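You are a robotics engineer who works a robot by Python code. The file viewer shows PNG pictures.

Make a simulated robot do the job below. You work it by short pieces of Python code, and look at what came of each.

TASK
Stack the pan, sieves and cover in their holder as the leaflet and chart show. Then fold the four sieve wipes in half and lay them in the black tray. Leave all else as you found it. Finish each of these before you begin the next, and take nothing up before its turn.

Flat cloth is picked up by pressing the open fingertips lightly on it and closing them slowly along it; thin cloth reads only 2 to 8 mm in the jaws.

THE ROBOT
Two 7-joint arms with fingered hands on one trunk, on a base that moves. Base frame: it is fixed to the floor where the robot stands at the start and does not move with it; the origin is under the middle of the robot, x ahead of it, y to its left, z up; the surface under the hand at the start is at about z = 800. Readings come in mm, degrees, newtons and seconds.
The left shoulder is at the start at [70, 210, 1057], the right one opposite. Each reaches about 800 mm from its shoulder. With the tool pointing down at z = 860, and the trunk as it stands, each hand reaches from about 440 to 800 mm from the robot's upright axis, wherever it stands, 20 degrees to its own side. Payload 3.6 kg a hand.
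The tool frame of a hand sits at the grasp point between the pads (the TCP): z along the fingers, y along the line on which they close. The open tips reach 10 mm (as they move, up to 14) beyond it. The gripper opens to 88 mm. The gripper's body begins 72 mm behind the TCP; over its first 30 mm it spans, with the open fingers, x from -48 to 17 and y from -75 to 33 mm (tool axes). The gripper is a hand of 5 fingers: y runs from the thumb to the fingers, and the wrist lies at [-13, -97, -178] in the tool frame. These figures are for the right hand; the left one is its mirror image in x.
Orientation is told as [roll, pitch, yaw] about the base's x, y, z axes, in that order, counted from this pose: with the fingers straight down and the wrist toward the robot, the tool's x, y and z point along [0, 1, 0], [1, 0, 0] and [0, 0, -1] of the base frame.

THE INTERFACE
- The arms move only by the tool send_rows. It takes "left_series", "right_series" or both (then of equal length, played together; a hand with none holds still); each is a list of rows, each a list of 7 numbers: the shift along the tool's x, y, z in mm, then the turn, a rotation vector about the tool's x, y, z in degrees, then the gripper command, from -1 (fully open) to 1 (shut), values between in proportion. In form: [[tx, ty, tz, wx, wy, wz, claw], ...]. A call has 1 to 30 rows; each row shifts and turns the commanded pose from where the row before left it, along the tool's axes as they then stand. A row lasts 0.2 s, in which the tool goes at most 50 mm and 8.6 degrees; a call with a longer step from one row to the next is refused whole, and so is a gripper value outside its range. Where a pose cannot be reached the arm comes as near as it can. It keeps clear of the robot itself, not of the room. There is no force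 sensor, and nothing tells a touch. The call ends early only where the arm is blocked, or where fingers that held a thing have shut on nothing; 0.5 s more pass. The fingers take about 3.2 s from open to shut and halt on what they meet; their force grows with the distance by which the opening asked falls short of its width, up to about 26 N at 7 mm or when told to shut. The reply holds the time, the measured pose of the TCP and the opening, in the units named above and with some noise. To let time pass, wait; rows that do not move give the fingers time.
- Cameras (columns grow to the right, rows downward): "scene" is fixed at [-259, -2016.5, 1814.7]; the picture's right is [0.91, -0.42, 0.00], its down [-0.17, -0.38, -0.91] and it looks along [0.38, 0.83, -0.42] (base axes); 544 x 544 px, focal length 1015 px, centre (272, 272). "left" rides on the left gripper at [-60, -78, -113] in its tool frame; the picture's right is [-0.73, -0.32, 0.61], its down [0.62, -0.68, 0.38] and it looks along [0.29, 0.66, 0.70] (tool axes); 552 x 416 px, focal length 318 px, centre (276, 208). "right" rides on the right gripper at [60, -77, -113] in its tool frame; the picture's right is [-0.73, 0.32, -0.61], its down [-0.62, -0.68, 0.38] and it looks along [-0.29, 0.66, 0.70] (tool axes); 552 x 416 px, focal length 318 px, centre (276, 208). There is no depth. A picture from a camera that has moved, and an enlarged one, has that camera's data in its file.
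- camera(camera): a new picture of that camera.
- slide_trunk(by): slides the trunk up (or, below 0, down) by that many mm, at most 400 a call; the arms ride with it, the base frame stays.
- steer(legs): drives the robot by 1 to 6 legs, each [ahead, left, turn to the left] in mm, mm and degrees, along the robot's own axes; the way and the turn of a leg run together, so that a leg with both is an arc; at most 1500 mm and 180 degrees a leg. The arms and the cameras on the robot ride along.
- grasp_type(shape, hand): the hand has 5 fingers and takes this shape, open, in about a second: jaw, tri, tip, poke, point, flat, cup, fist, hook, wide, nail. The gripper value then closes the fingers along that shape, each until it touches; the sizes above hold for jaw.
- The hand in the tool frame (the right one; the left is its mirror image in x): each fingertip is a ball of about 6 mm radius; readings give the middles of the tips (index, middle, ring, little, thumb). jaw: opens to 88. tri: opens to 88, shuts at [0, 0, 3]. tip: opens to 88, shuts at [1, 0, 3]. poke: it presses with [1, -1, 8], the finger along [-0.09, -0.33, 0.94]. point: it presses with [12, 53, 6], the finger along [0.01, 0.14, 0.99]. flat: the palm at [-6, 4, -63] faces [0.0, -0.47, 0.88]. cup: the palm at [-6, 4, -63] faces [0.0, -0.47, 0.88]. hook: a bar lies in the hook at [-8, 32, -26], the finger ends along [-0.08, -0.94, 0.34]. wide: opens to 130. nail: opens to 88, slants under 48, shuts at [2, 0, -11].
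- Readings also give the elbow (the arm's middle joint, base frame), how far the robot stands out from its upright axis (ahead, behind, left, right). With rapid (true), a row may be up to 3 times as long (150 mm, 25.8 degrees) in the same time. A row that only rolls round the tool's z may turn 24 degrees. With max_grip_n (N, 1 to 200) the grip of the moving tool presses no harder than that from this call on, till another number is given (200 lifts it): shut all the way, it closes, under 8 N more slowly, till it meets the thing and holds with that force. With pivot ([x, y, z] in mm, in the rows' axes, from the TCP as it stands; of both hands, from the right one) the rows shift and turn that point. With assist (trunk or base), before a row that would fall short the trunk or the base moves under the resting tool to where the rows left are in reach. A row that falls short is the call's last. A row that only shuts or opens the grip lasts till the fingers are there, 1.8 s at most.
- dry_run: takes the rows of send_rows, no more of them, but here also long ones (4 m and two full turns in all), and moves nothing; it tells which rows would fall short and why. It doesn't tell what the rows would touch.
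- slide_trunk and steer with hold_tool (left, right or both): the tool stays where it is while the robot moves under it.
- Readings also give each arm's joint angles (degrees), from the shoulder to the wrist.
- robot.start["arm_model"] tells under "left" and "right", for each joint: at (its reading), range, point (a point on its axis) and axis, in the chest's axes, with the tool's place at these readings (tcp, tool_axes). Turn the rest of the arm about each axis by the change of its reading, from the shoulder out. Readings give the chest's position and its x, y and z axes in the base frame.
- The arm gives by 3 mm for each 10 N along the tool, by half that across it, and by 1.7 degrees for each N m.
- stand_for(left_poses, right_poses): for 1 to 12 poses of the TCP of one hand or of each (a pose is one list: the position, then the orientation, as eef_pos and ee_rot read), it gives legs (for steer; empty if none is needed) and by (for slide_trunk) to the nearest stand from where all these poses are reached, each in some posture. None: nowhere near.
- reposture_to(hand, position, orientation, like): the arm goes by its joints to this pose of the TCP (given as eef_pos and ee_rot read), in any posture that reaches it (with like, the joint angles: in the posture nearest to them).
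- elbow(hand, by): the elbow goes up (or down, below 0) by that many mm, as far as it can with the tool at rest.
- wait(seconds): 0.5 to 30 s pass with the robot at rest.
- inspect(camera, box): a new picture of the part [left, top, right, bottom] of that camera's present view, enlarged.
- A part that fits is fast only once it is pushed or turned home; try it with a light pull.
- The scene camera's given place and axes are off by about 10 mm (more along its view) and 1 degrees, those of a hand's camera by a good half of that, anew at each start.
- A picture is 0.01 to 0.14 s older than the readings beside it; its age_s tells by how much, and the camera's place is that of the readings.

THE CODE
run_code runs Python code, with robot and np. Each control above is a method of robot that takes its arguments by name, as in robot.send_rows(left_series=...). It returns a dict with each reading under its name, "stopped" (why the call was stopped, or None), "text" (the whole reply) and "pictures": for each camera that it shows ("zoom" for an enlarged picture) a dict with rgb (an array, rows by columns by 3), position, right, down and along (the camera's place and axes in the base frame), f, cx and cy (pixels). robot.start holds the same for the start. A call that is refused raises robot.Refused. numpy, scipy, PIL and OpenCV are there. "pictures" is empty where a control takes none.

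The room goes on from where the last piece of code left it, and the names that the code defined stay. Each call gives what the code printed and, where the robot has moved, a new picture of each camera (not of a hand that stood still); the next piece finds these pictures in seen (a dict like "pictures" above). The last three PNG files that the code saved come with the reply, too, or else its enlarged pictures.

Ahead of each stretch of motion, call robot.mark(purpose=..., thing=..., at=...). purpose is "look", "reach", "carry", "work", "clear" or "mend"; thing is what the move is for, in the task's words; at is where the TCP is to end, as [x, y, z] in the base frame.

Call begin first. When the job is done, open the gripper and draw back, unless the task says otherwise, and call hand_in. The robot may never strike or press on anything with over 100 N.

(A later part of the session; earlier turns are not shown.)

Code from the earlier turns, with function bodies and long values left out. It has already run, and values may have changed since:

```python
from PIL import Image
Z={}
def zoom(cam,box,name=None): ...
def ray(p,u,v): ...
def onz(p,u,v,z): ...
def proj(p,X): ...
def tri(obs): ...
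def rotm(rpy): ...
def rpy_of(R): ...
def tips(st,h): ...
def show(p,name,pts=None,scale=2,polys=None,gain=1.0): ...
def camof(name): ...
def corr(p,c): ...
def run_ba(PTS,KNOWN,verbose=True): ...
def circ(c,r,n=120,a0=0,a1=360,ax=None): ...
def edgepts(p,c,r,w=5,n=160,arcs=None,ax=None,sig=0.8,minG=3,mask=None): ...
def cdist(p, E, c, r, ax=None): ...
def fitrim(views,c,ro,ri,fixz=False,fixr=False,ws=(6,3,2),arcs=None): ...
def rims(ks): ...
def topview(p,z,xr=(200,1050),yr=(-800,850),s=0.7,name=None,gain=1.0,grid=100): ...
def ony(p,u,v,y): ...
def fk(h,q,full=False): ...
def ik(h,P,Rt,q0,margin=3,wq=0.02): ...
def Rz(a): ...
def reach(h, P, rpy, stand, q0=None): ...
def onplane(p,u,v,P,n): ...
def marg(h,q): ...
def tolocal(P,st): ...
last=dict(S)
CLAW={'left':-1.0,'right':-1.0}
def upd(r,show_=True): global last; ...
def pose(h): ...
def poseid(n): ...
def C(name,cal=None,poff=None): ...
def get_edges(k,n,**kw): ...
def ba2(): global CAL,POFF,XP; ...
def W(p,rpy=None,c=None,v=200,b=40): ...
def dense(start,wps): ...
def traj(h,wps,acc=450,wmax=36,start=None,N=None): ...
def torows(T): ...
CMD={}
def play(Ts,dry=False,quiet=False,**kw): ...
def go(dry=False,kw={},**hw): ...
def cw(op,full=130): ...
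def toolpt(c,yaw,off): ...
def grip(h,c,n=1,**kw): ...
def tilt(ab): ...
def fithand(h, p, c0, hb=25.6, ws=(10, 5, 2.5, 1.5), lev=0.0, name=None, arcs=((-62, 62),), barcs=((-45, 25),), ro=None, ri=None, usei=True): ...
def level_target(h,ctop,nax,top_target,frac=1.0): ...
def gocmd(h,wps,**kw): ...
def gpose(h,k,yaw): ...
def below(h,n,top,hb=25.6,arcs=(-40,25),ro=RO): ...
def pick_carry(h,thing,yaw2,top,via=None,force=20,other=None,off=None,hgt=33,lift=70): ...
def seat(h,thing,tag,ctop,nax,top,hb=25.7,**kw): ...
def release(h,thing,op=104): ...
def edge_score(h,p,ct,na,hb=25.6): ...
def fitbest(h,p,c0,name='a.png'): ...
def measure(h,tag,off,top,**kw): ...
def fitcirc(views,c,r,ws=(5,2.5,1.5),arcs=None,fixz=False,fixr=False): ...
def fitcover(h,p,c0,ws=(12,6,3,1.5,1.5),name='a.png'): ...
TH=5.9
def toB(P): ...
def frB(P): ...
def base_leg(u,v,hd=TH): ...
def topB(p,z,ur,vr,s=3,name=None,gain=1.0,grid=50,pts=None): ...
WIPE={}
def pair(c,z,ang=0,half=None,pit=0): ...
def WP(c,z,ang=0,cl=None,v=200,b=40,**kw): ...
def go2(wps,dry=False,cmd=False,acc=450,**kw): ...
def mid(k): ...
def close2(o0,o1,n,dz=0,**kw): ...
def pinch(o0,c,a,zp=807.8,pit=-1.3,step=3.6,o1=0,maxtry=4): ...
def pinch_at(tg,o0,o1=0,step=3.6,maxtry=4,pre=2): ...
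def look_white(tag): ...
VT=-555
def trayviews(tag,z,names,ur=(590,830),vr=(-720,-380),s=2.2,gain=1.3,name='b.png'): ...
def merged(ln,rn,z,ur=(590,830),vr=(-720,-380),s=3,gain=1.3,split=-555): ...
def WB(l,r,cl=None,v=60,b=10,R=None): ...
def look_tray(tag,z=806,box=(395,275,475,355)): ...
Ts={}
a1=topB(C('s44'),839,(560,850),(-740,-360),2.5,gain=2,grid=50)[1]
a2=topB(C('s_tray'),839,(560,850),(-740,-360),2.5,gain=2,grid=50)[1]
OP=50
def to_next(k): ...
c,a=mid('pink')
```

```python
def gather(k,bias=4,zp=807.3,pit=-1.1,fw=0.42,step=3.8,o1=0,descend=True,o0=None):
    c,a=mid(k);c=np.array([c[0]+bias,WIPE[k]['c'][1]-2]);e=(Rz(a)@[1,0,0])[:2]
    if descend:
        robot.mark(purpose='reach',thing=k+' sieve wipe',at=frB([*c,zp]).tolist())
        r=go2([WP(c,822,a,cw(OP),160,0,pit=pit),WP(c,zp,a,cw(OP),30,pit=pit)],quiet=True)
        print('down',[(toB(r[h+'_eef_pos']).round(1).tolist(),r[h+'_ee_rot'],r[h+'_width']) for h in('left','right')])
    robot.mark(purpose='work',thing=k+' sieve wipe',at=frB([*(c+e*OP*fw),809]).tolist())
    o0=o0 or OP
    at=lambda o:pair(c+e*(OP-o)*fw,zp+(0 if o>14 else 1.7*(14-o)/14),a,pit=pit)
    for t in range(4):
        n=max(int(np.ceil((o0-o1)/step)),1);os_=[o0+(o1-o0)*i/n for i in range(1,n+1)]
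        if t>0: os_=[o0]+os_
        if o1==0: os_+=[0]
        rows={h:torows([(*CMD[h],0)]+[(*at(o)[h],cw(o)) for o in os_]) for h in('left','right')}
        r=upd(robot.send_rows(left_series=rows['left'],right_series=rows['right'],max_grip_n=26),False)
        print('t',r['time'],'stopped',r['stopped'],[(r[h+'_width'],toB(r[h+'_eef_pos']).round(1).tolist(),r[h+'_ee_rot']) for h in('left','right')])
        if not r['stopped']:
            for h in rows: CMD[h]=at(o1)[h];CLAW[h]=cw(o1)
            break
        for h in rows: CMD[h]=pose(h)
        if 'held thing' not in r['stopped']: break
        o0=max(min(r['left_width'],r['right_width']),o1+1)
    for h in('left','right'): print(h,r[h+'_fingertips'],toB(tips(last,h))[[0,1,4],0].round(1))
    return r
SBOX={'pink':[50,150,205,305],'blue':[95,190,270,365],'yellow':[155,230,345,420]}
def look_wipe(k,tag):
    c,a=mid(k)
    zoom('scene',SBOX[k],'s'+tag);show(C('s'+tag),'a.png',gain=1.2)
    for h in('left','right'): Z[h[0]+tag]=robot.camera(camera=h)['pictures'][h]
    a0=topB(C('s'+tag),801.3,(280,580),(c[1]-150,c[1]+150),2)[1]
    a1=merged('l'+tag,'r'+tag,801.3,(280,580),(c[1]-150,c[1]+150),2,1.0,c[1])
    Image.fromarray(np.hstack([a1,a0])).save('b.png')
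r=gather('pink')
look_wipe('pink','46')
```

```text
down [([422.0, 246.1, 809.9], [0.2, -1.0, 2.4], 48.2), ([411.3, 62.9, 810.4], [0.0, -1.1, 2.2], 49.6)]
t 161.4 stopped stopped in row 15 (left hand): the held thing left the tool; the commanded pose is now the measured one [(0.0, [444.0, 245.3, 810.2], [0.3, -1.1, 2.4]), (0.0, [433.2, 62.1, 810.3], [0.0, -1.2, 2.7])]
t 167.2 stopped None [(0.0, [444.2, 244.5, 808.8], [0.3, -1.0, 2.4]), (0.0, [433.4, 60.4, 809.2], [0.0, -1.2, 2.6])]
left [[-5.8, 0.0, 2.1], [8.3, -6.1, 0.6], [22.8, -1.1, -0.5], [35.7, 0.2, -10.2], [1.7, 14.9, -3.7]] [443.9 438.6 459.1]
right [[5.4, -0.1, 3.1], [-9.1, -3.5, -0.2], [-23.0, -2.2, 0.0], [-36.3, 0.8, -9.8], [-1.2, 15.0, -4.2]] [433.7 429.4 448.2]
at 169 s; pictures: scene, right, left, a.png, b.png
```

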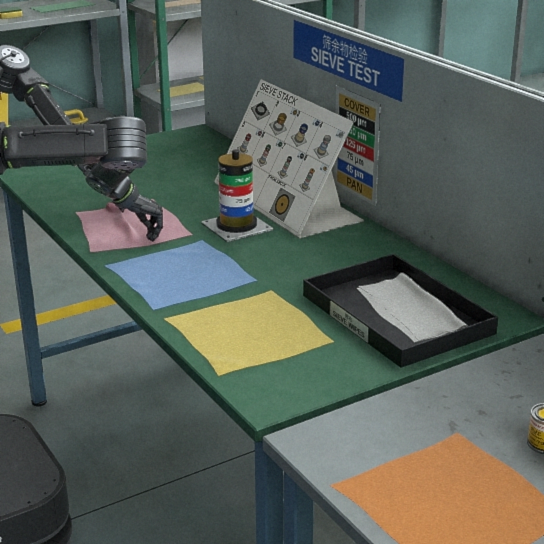

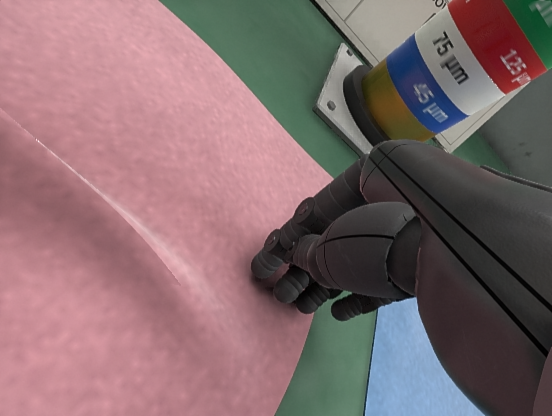

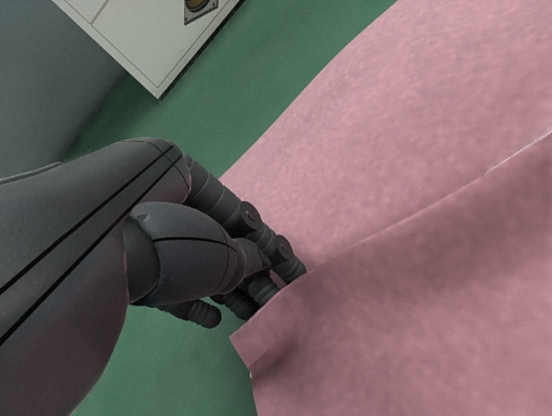

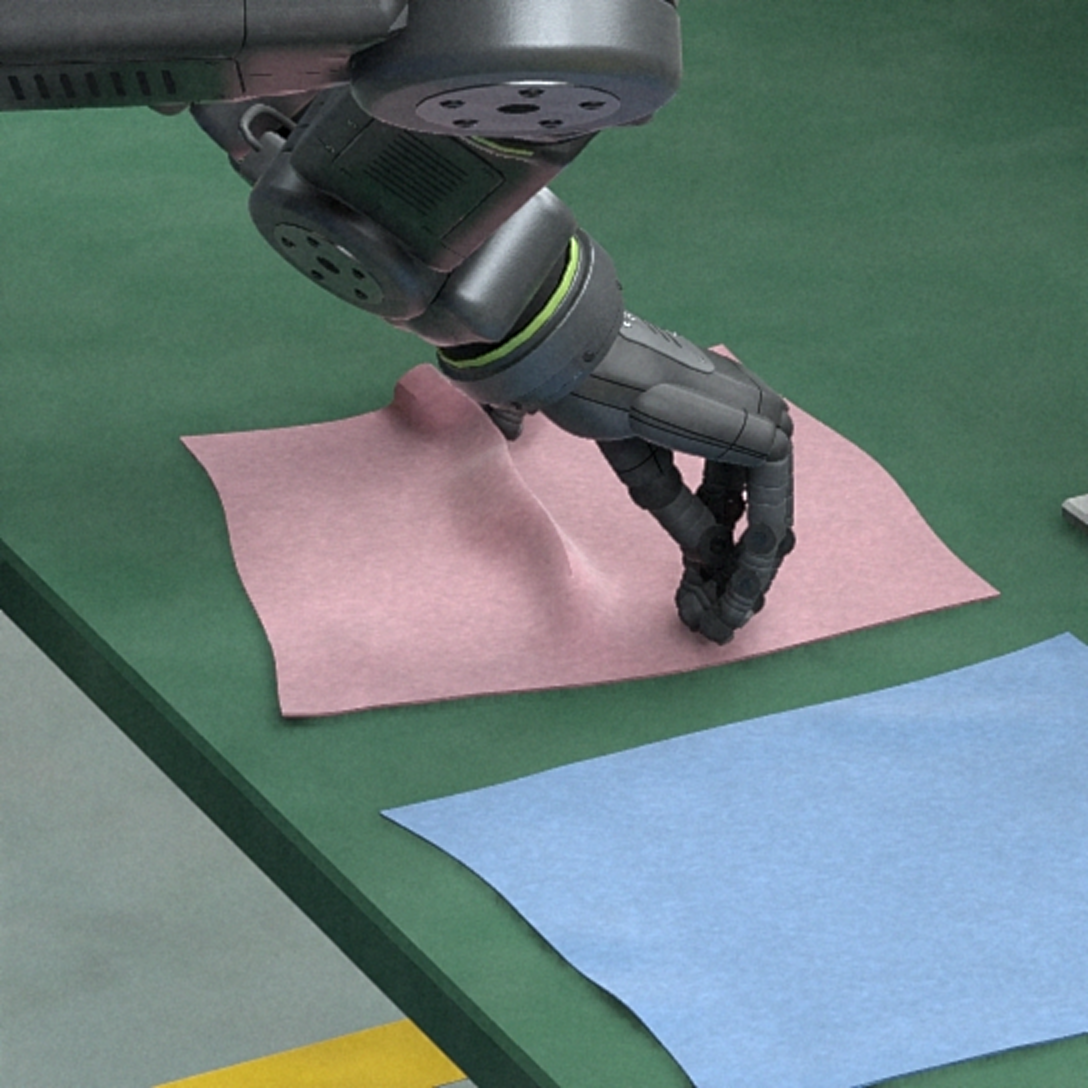

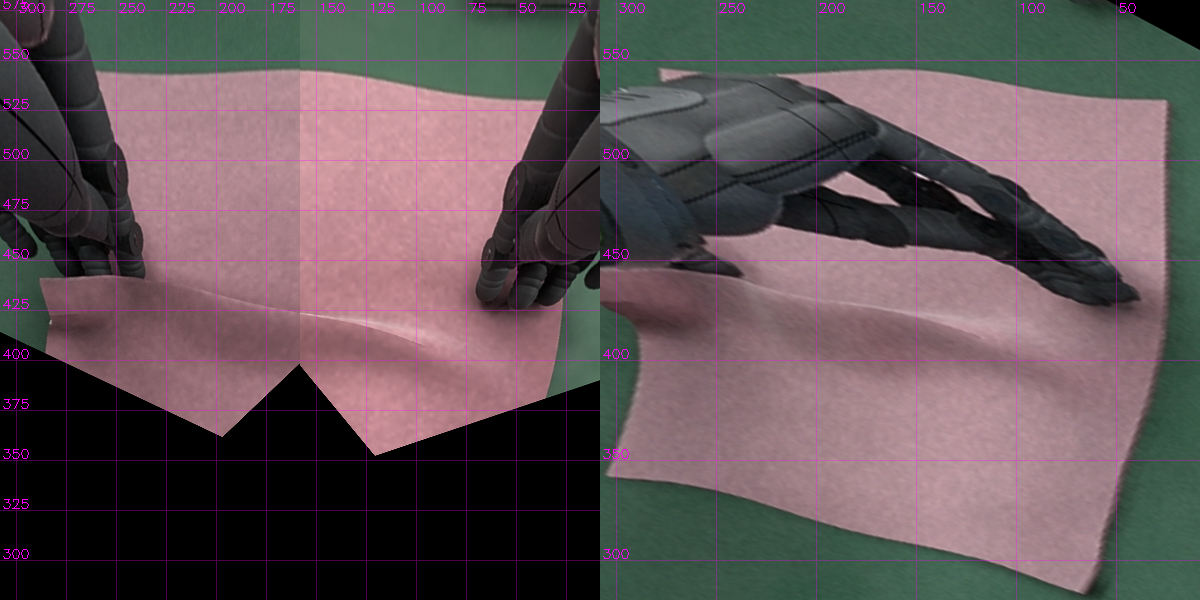

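```python
robot.mark(purpose='mend',thing='pink sieve wipe',at=frB([428,154,845]).tolist())
for h in('left','right'): CMD[h]=pose(h)
c,a=mid('pink');Rp=Rz(TH+a)@rotm([0,-1.8,0])
Ts={}
for h,tgt in(('left',[443,245,842]),('right',[414,62,842])):
    P,R=CMD[h];Q=frB(tgt)
    Ts[h]=[(P,R,1),(P+[0,0,8],R,1),(P+[0,0,22]+(Q-P)*[.15,.15,0],R,cw(6)),(P+[0,0,31]+(Q-P)*[.6,.6,0],Rp,cw(14)),(Q,Rp,cw(22))]
r=play(Ts,quiet=True,max_grip_n=10)
for h in('left','right'): upd(robot.grasp_type(shape='jaw',hand=h),False);CLAW[h]=-1
def cw(op,full=88): return float(np.clip(1-2*op/full,-1,1))
upd(last)
for h in('left','right'): print(last[h+'_fingertips'])
look_wipe('pink','47')
zoom('scene',[70,185,130,245],'s47c');show(C('s47c'),'c.png',gain=1.2)
```

```text
t 173.4 stopped None
  left [415.3, 288.9, 842.0] [-0.3, -1.9, 2.5] w 82.2 q [94.7, 33.6, -119.7, 113.7, 38.1, -61.9, 98.5]
  right [405.2, 104.3, 841.9] [-0.2, -1.6, 2.6] w 81.4 q [97.6, 32.0, -123.8, 119.7, 38.3, -68.9, 110.0]
  base [-86.9, 148.2, 6.0] chest [-83.3, 148.6, 1143.1]
[[-4.8, 48.7, 2.0], [9.5, 49.8, 3.3], [23.6, 49.1, 1.0], [37.2, 47.8, -16.2], [0.4, -50.5, 0.8]]
[[4.5, 49.1, 2.7], [-10.4, 49.3, 3.2], [-22.7, 47.5, 1.8], [-37.1, 44.2, -14.0], [0.1, -49.0, 1.1]]
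at 176 s; pictures: scene, right, left, a.png, b.png, c.png
```

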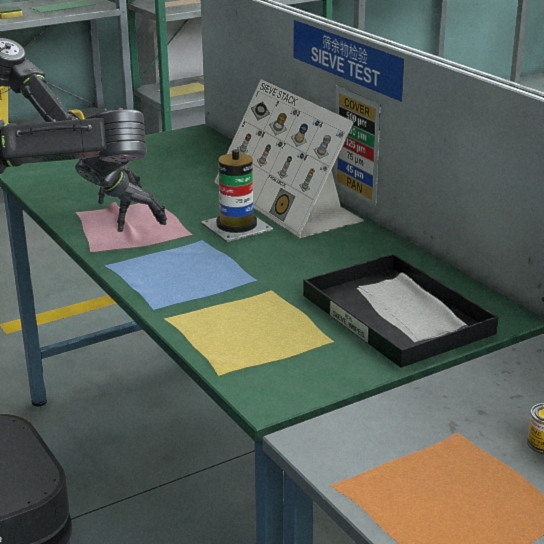

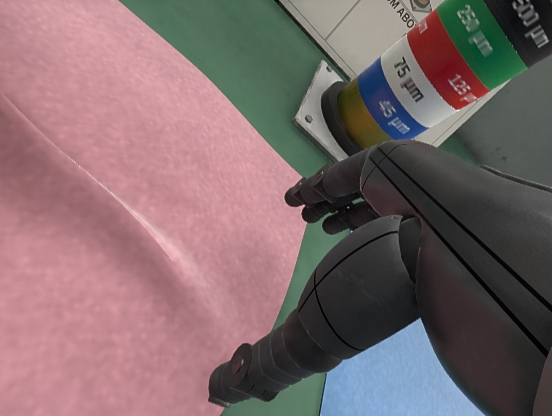

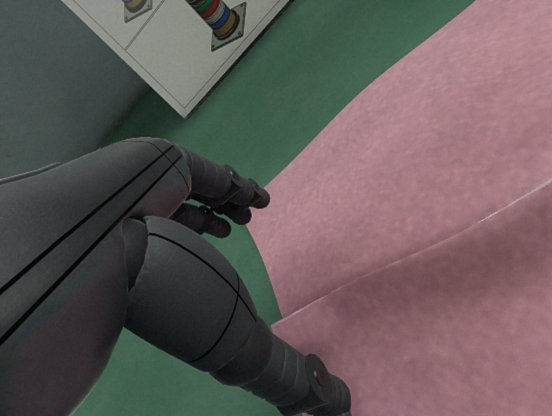

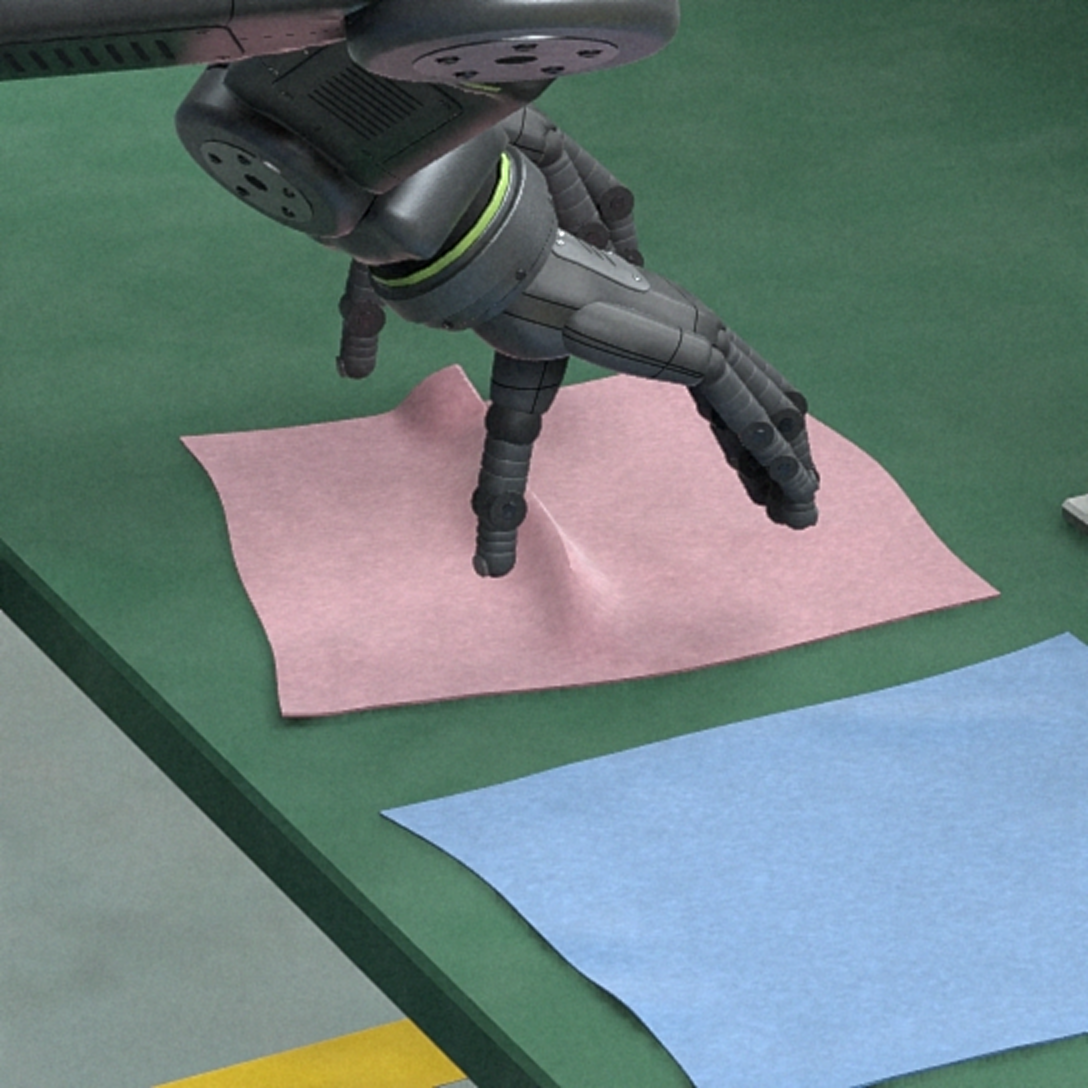

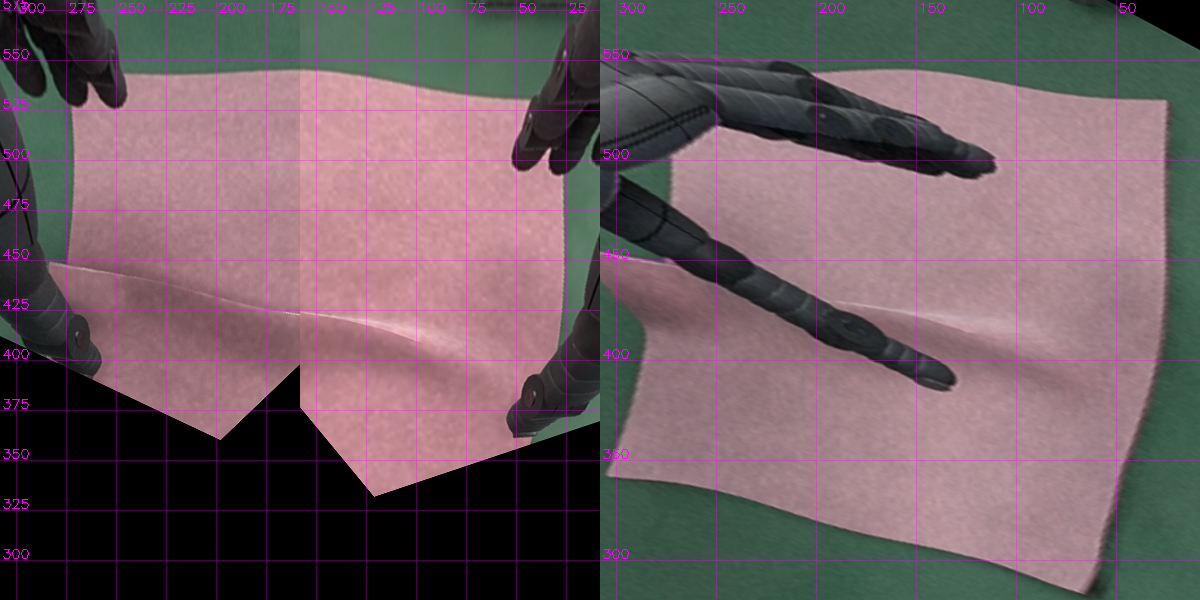

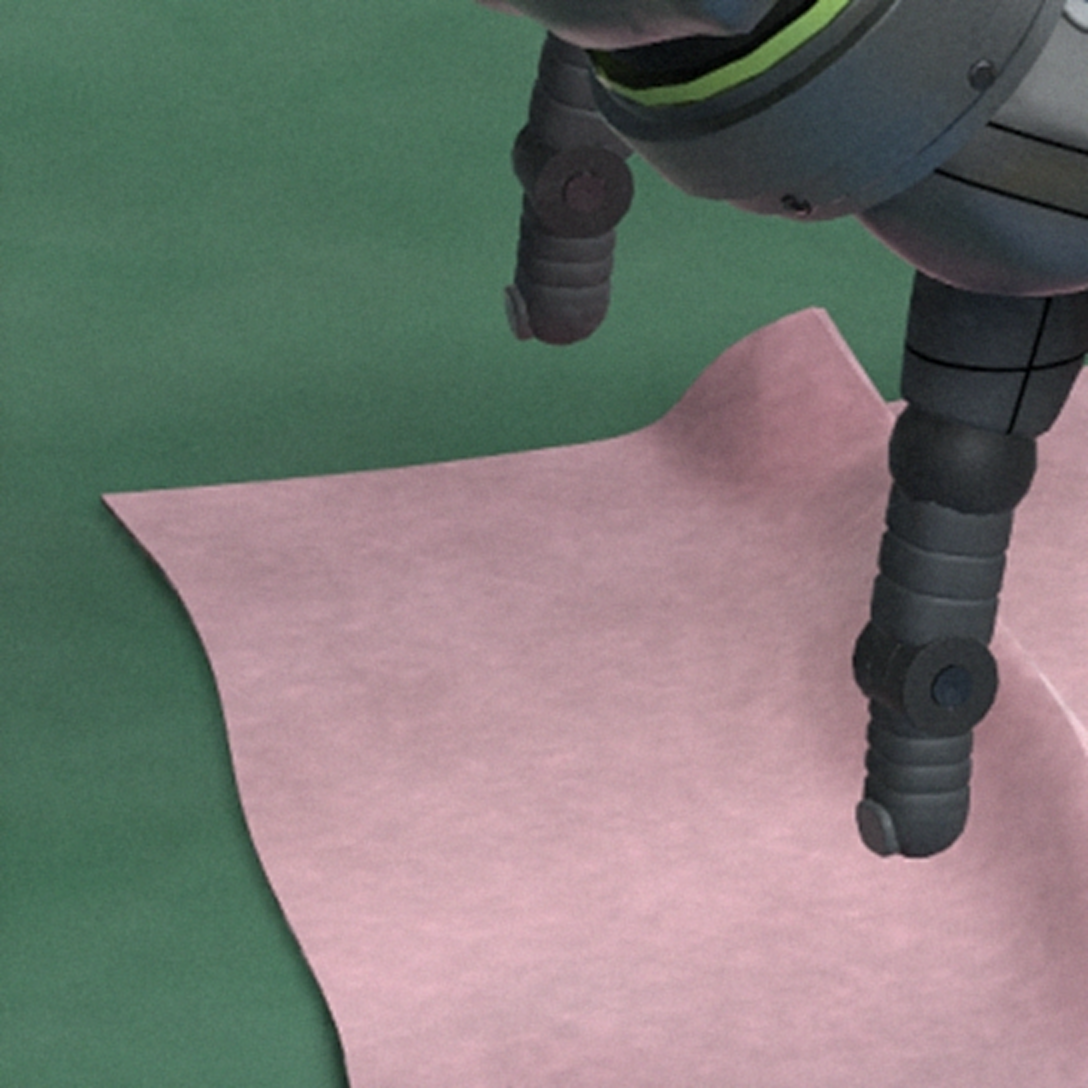

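```python
def hp(thumb,fing,o,z,pit):
    # TCP pose that keeps the finger tips at 'fing' for opening o
    t=np.array(thumb,float);f=np.array(fing,float);e=(f-t)/np.linalg.norm(f-t)
    return frB([*(f-e*(o/2+6)),z]),Rz(TH+np.degrees(np.arctan2(e[1],e[0])))@rotm([0,pit,0])
G={'left':([418,249],[465,241]),'right':([376,74],[453,61])}
O0={h:np.linalg.norm(np.subtract(*G[h]))-12 for h in G};print(O0)
wps=[{h:W(hp(*G[h],O0[h],z,-2)[0],hp(*G[h],O0[h],z,-2)[1],cw(O0[h]),v,0) for h in G} for z,v in((836,12),(816,40),(806,25))]
r=go2(wps,max_grip_n=10)
for h in G: print(h,toB(r[h+'_eef_pos']),r[h+'_fingertips'],toB(tips(last,h))[[0,1,4]].round(1).tolist())
def draw(G,oa,ob,n,z=(806,806),pit=(-2,-2),hold=0,**kw):
    rows={}
    for h in G:
        T=[(*CMD[h],0)]
        for i in list(range(1,n+1))+[n]*hold:
            s=i/n;o=oa[h]+(ob[h]-oa[h])*s
            T.append((*hp(*G[h],o,z[0]+(z[1]-z[0])*s,pit[0]+(pit[1]-pit[0])*s),cw(o)))
        rows[h]=(torows(T),T[-1])
    r=upd(robot.send_rows(**{h+'_series':rows[h][0] for h in G},**kw),False)
    print('t',r['time'],'stopped',r['stopped'])
    for h in G:
        if r['stopped']: CMD[h]=pose(h)
        else: CMD[h]=rows[h][1][:2];CLAW[h]=rows[h][1][2]
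        print(h,r[h+'_width'],toB(r[h+'_eef_pos']),r[h+'_ee_rot'],r[h+'_fingertips'],toB(tips(last,h))[[0,1,4],0].round(1))
    return r
O1={'left':28,'right':42}
r=draw(G,O0,O1,7)
look_wipe('pink','48')
```

```text
{'left': np.float64(35.67598976424087), 'right': np.float64(66.08969202141856)}
t 180.5 stopped None
  left [413.6, 289.1, 810.2] [0.0, -1.7, -3.8] w 35.6 q [91.8, 33.3, -122.7, 110.7, 33.2, -54.9, 95.9]
  right [405.1, 110.8, 809.8] [0.2, -1.4, -4.0] w 64.0 q [92.4, 27.7, -124.0, 114.7, 36.9, -72.1, 117.1]
  base [-86.9, 148.2, 6.0] chest [-85.2, 148.4, 1143.6]
left [441.1 245.1 810.2] [[-5.1, 24.2, 2.8], [10.1, 24.2, 3.1], [23.0, 24.3, 0.0], [36.4, 25.8, -9.6], [-0.4, -22.6, 1.3]] [[464.2, 235.9, 808.1], [466.8, 250.9, 807.8], [418.8, 248.5, 808.2]]
right [414.3  68.6 809.8] [[4.8, 39.4, 4.0], [-8.7, 39.0, 2.7], [-23.3, 40.3, 0.8], [-35.3, 40.0, -11.8], [0.5, -39.0, 2.0]] [[454.1, 66.5, 806.8], [451.3, 53.3, 808.0], [376.1, 75.8, 806.8]]
t 182.6 stopped None
left 29.6 [442.8 244.8 810.4] [0.0, -1.6, -3.8] [[-5.2, 18.9, 2.5], [8.7, 19.4, 2.8], [23.3, 19.7, -0.3], [36.5, 21.0, -9.7], [-0.3, -24.9, 2.5]] [460.6 463.5 418.3]
right 41.6 [423.6  67.4 810.2] [0.1, -1.3, -3.8] [[5.1, 24.3, 2.7], [-9.2, 26.3, 2.1], [-22.7, 25.4, -0.2], [-35.7, 27.2, -10.1], [-1.0, -29.8, 1.7]] [448.4 448.  394.1]
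at 183 s; pictures: scene, right, left, a.png, b.png
```

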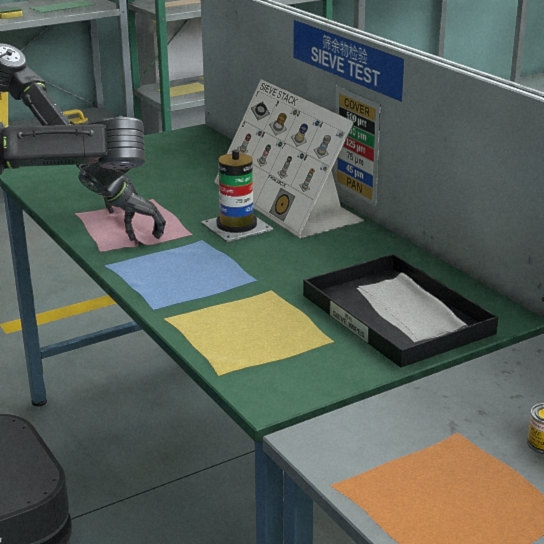

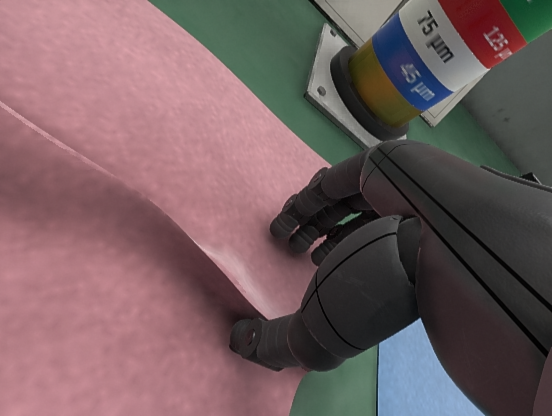

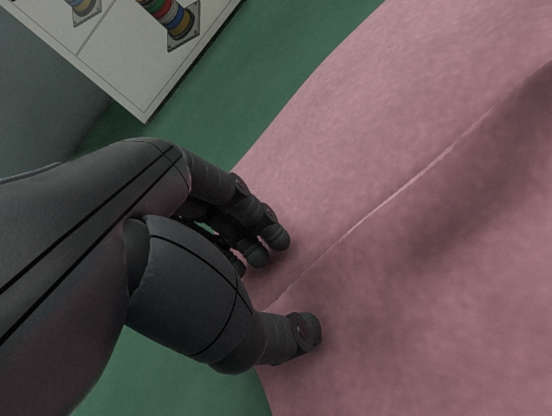

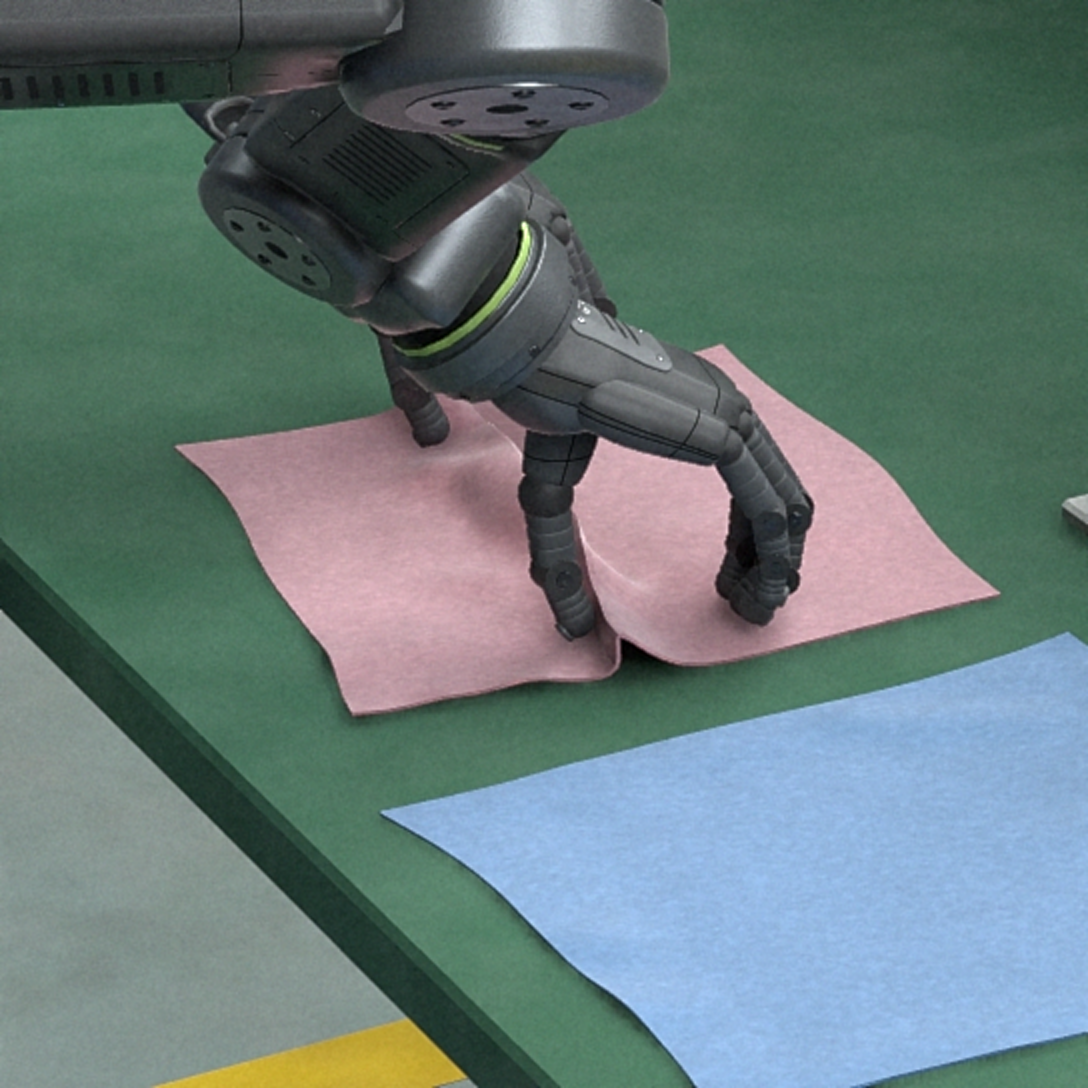

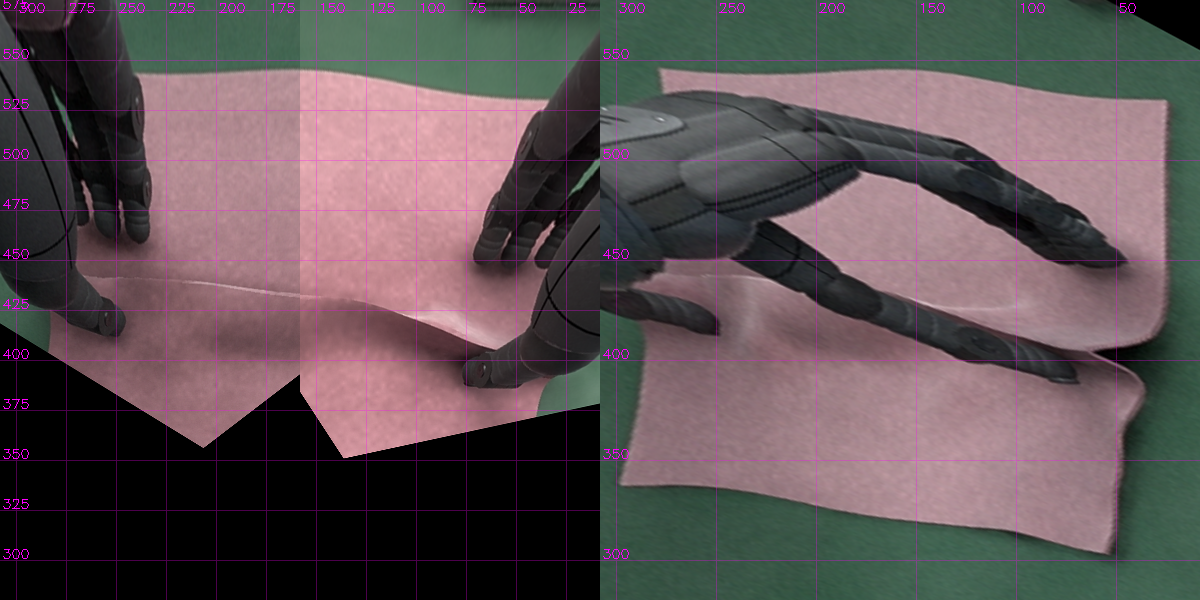

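```python
zoom('left',[220,150,500,416],'l48z');show(C('l48z'),'a.png',gain=1.5)
zoom('scene',[90,190,140,240],'s48c');show(C('s48c'),'c.png',gain=1.2)
zoom('right',[0,60,330,400],'r48z');show(C('r48z'),'b.png',gain=1.3)
```

```text
at 183 s; pictures: a.png, c.png, b.png
```

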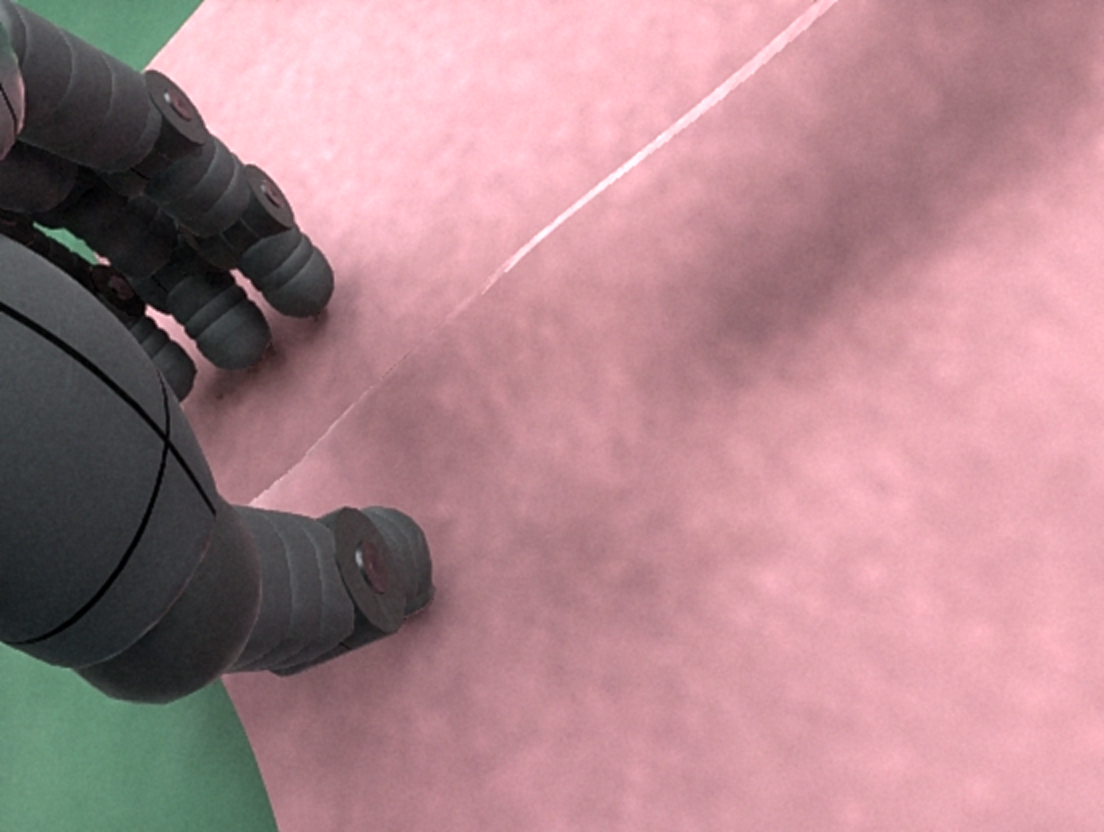

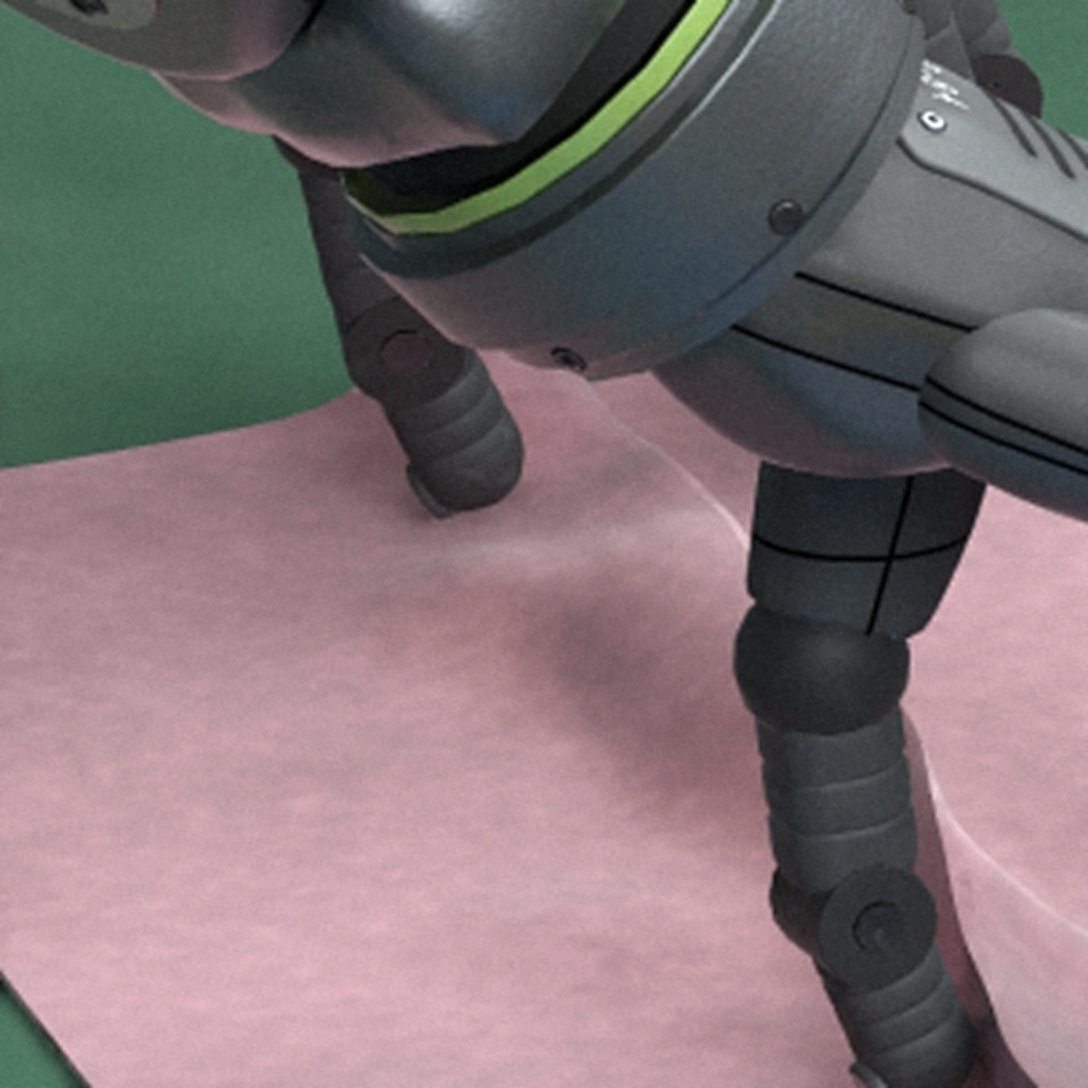

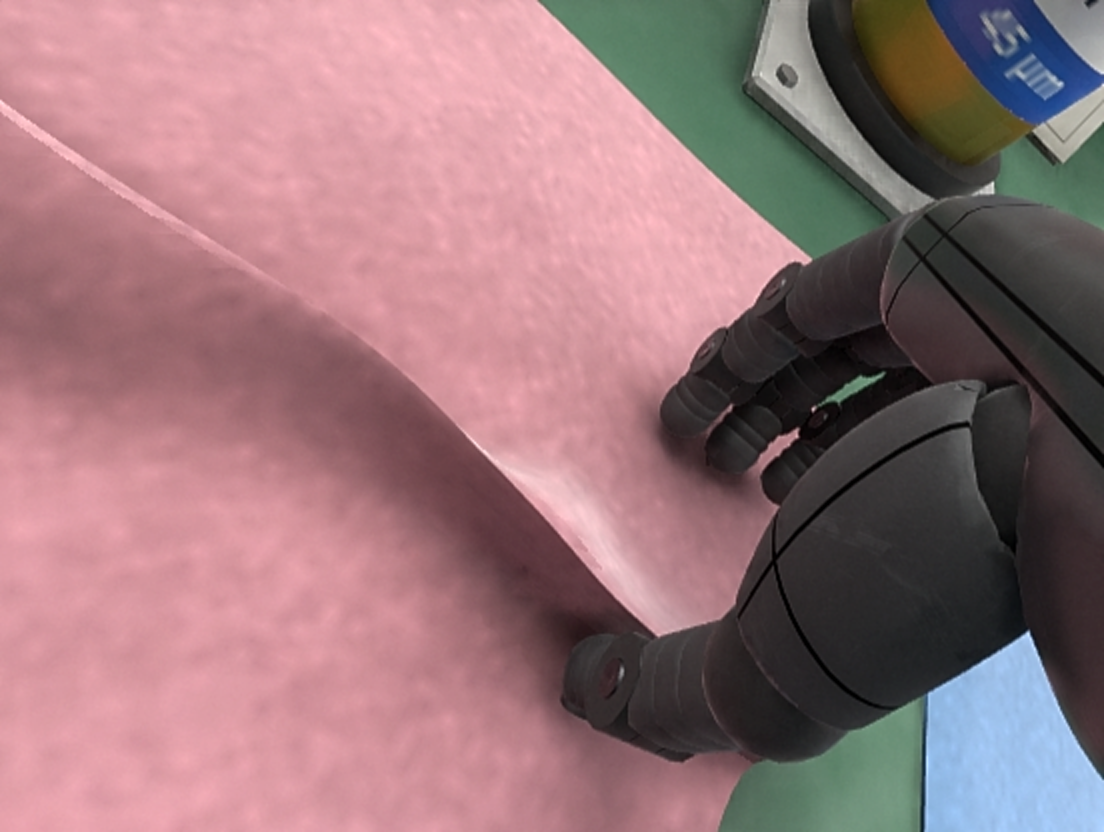

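```python
G={'left':([418,247],[464,241]),'right':([376,74],[452,61])}
O2={'left':68,'right':42}
r=draw(G,{'left':29,'right':42},O2,9,z=(806.5,807),max_grip_n=14)
look_wipe('pink','49')
```

```text
t 185.2 stopped None
left 70.8 [421.6 246.3 810. ] [-0.3, -1.7, -1.6] [[-5.1, 35.3, 3.1], [8.4, 37.5, 2.8], [22.5, 34.2, 1.0], [35.6, 34.4, -9.8], [-0.3, -47.8, 2.6]] [456.1 460.  374.3]
right 40.4 [422.5  66.9 810.2] [0.1, -1.4, -3.8] [[4.2, 25.3, 3.9], [-8.7, 27.4, 2.2], [-23.0, 27.4, -0.1], [-36.1, 28.9, -10.1], [0.1, -26.8, 2.7]] [448.3 448.1 396.2]
at 186 s; pictures: scene, right, left, a.png, b.png
```

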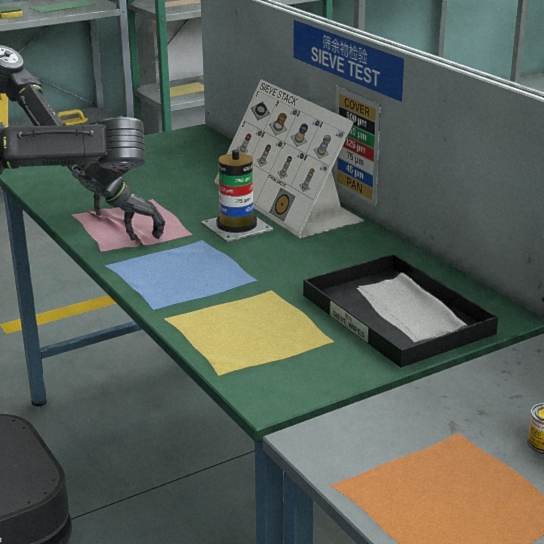

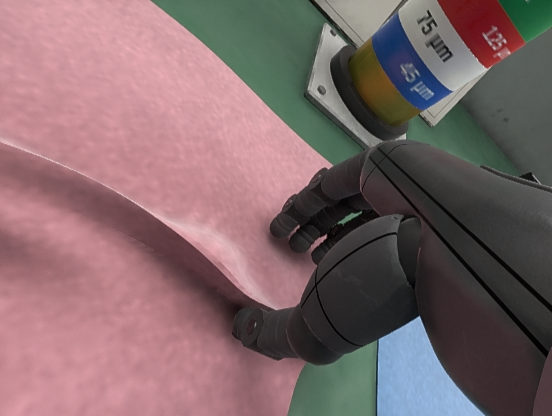

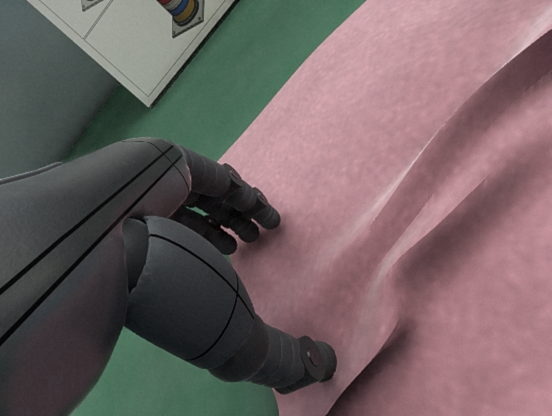

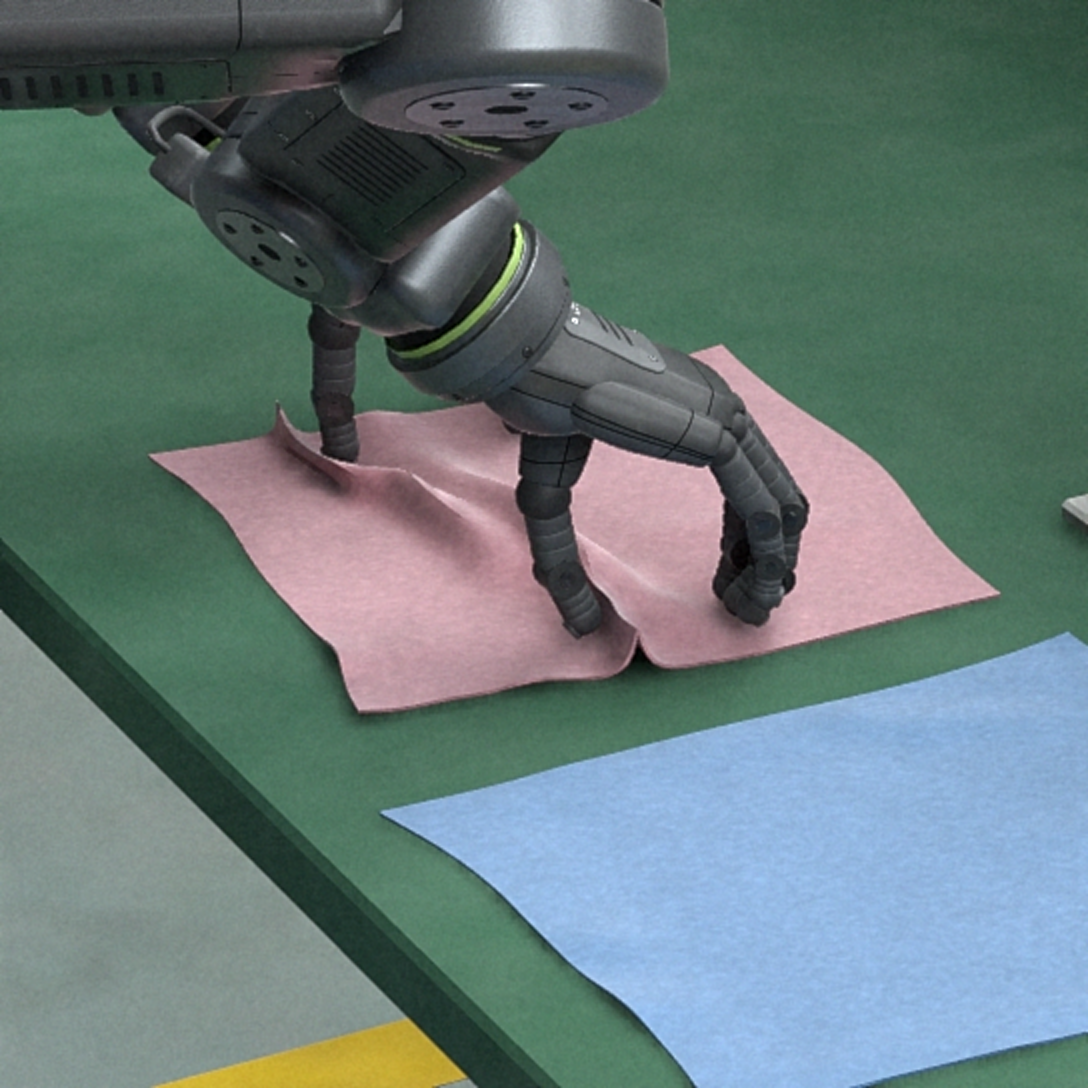

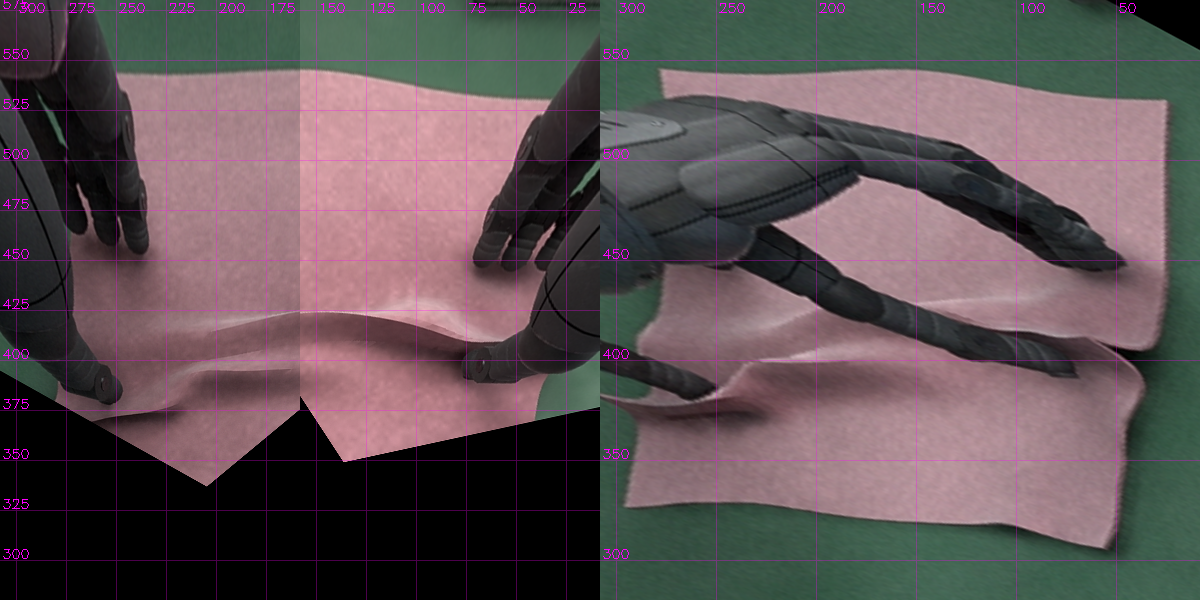

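```python
print(G,O2,CLAW)
for h in ['left','right']:
    print(h, toB(pose(h)[0]) if isinstance(pose(h),tuple) else pose(h))
print(last['text'])
```

```text
{'left': ([418, 247], [464, 241]), 'right': ([376, 74], [452, 61])} {'left': 68, 'right': 42} {'left': -0.5454545454545454, 'right': 0.045454545454545414}
left [421.6 246.3 810. ]
right [422.5  66.9 810.2]
time: 185.2
left_eef_pos: [394.1, 288.3, 810.0]
left_ee_rot: [-0.3, -1.7, -1.6]
left_width: 70.8
left_shape: jaw
left_fingertips: [[-5.1, 35.3, 3.1], [8.4, 37.5, 2.8], [22.5, 34.2, 1.0], [35.6, 34.4, -9.8], [-0.3, -47.8, 2.6]]
left_joint angles: [90.6, 34.4, -121.9, 114.6, 31.2, -59.4, 99.3]
left_elbow: [211.0, 545.0, 1131.0]
right_eef_pos: [413.4, 110.0, 810.2]
right_ee_rot: [0.1, -1.4, -3.8]
right_width: 40.4
right_shape: jaw
right_fingertips: [[4.2, 25.3, 3.9], [-8.7, 27.4, 2.2], [-23.0, 27.4, -0.1], [-36.1, 28.9, -10.1], [0.1, -26.8, 2.7]]
right_joint angles: [92.4, 27.8, -123.6, 112.9, 37.5, -70.7, 115.4]
right_elbow: [299.0, -145.0, 1139.0]
left joints allow a turn about the tool's z of: [50.0, -120.0]
right joints allow a turn about the tool's z of: [100.0, -70.0]
trunk travel left (down, up): [-679.0, 261.0]
robot x, y, heading: [-87.0, 148.2, 6.0]
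stands out: [550.0, 270.0, 440.0, 400.0]
chest position: [-86.7, 148.4, 1143.5]
chest axes: [[0.9946, 0.1041, -0.0001], [-0.1041, 0.9946, -0.0001], [0.0, 0.0001, 1.0]]
at 186 s; pictures: none, as the robot has not moved
```

```python
look_wipe('pink','p9')
Image.fromarray(np.hstack([Z['lp9']['rgb'],Z['rp9']['rgb']])).save('c.png')
```

```text
at 186 s; pictures: a.png, b.png, c.png
```

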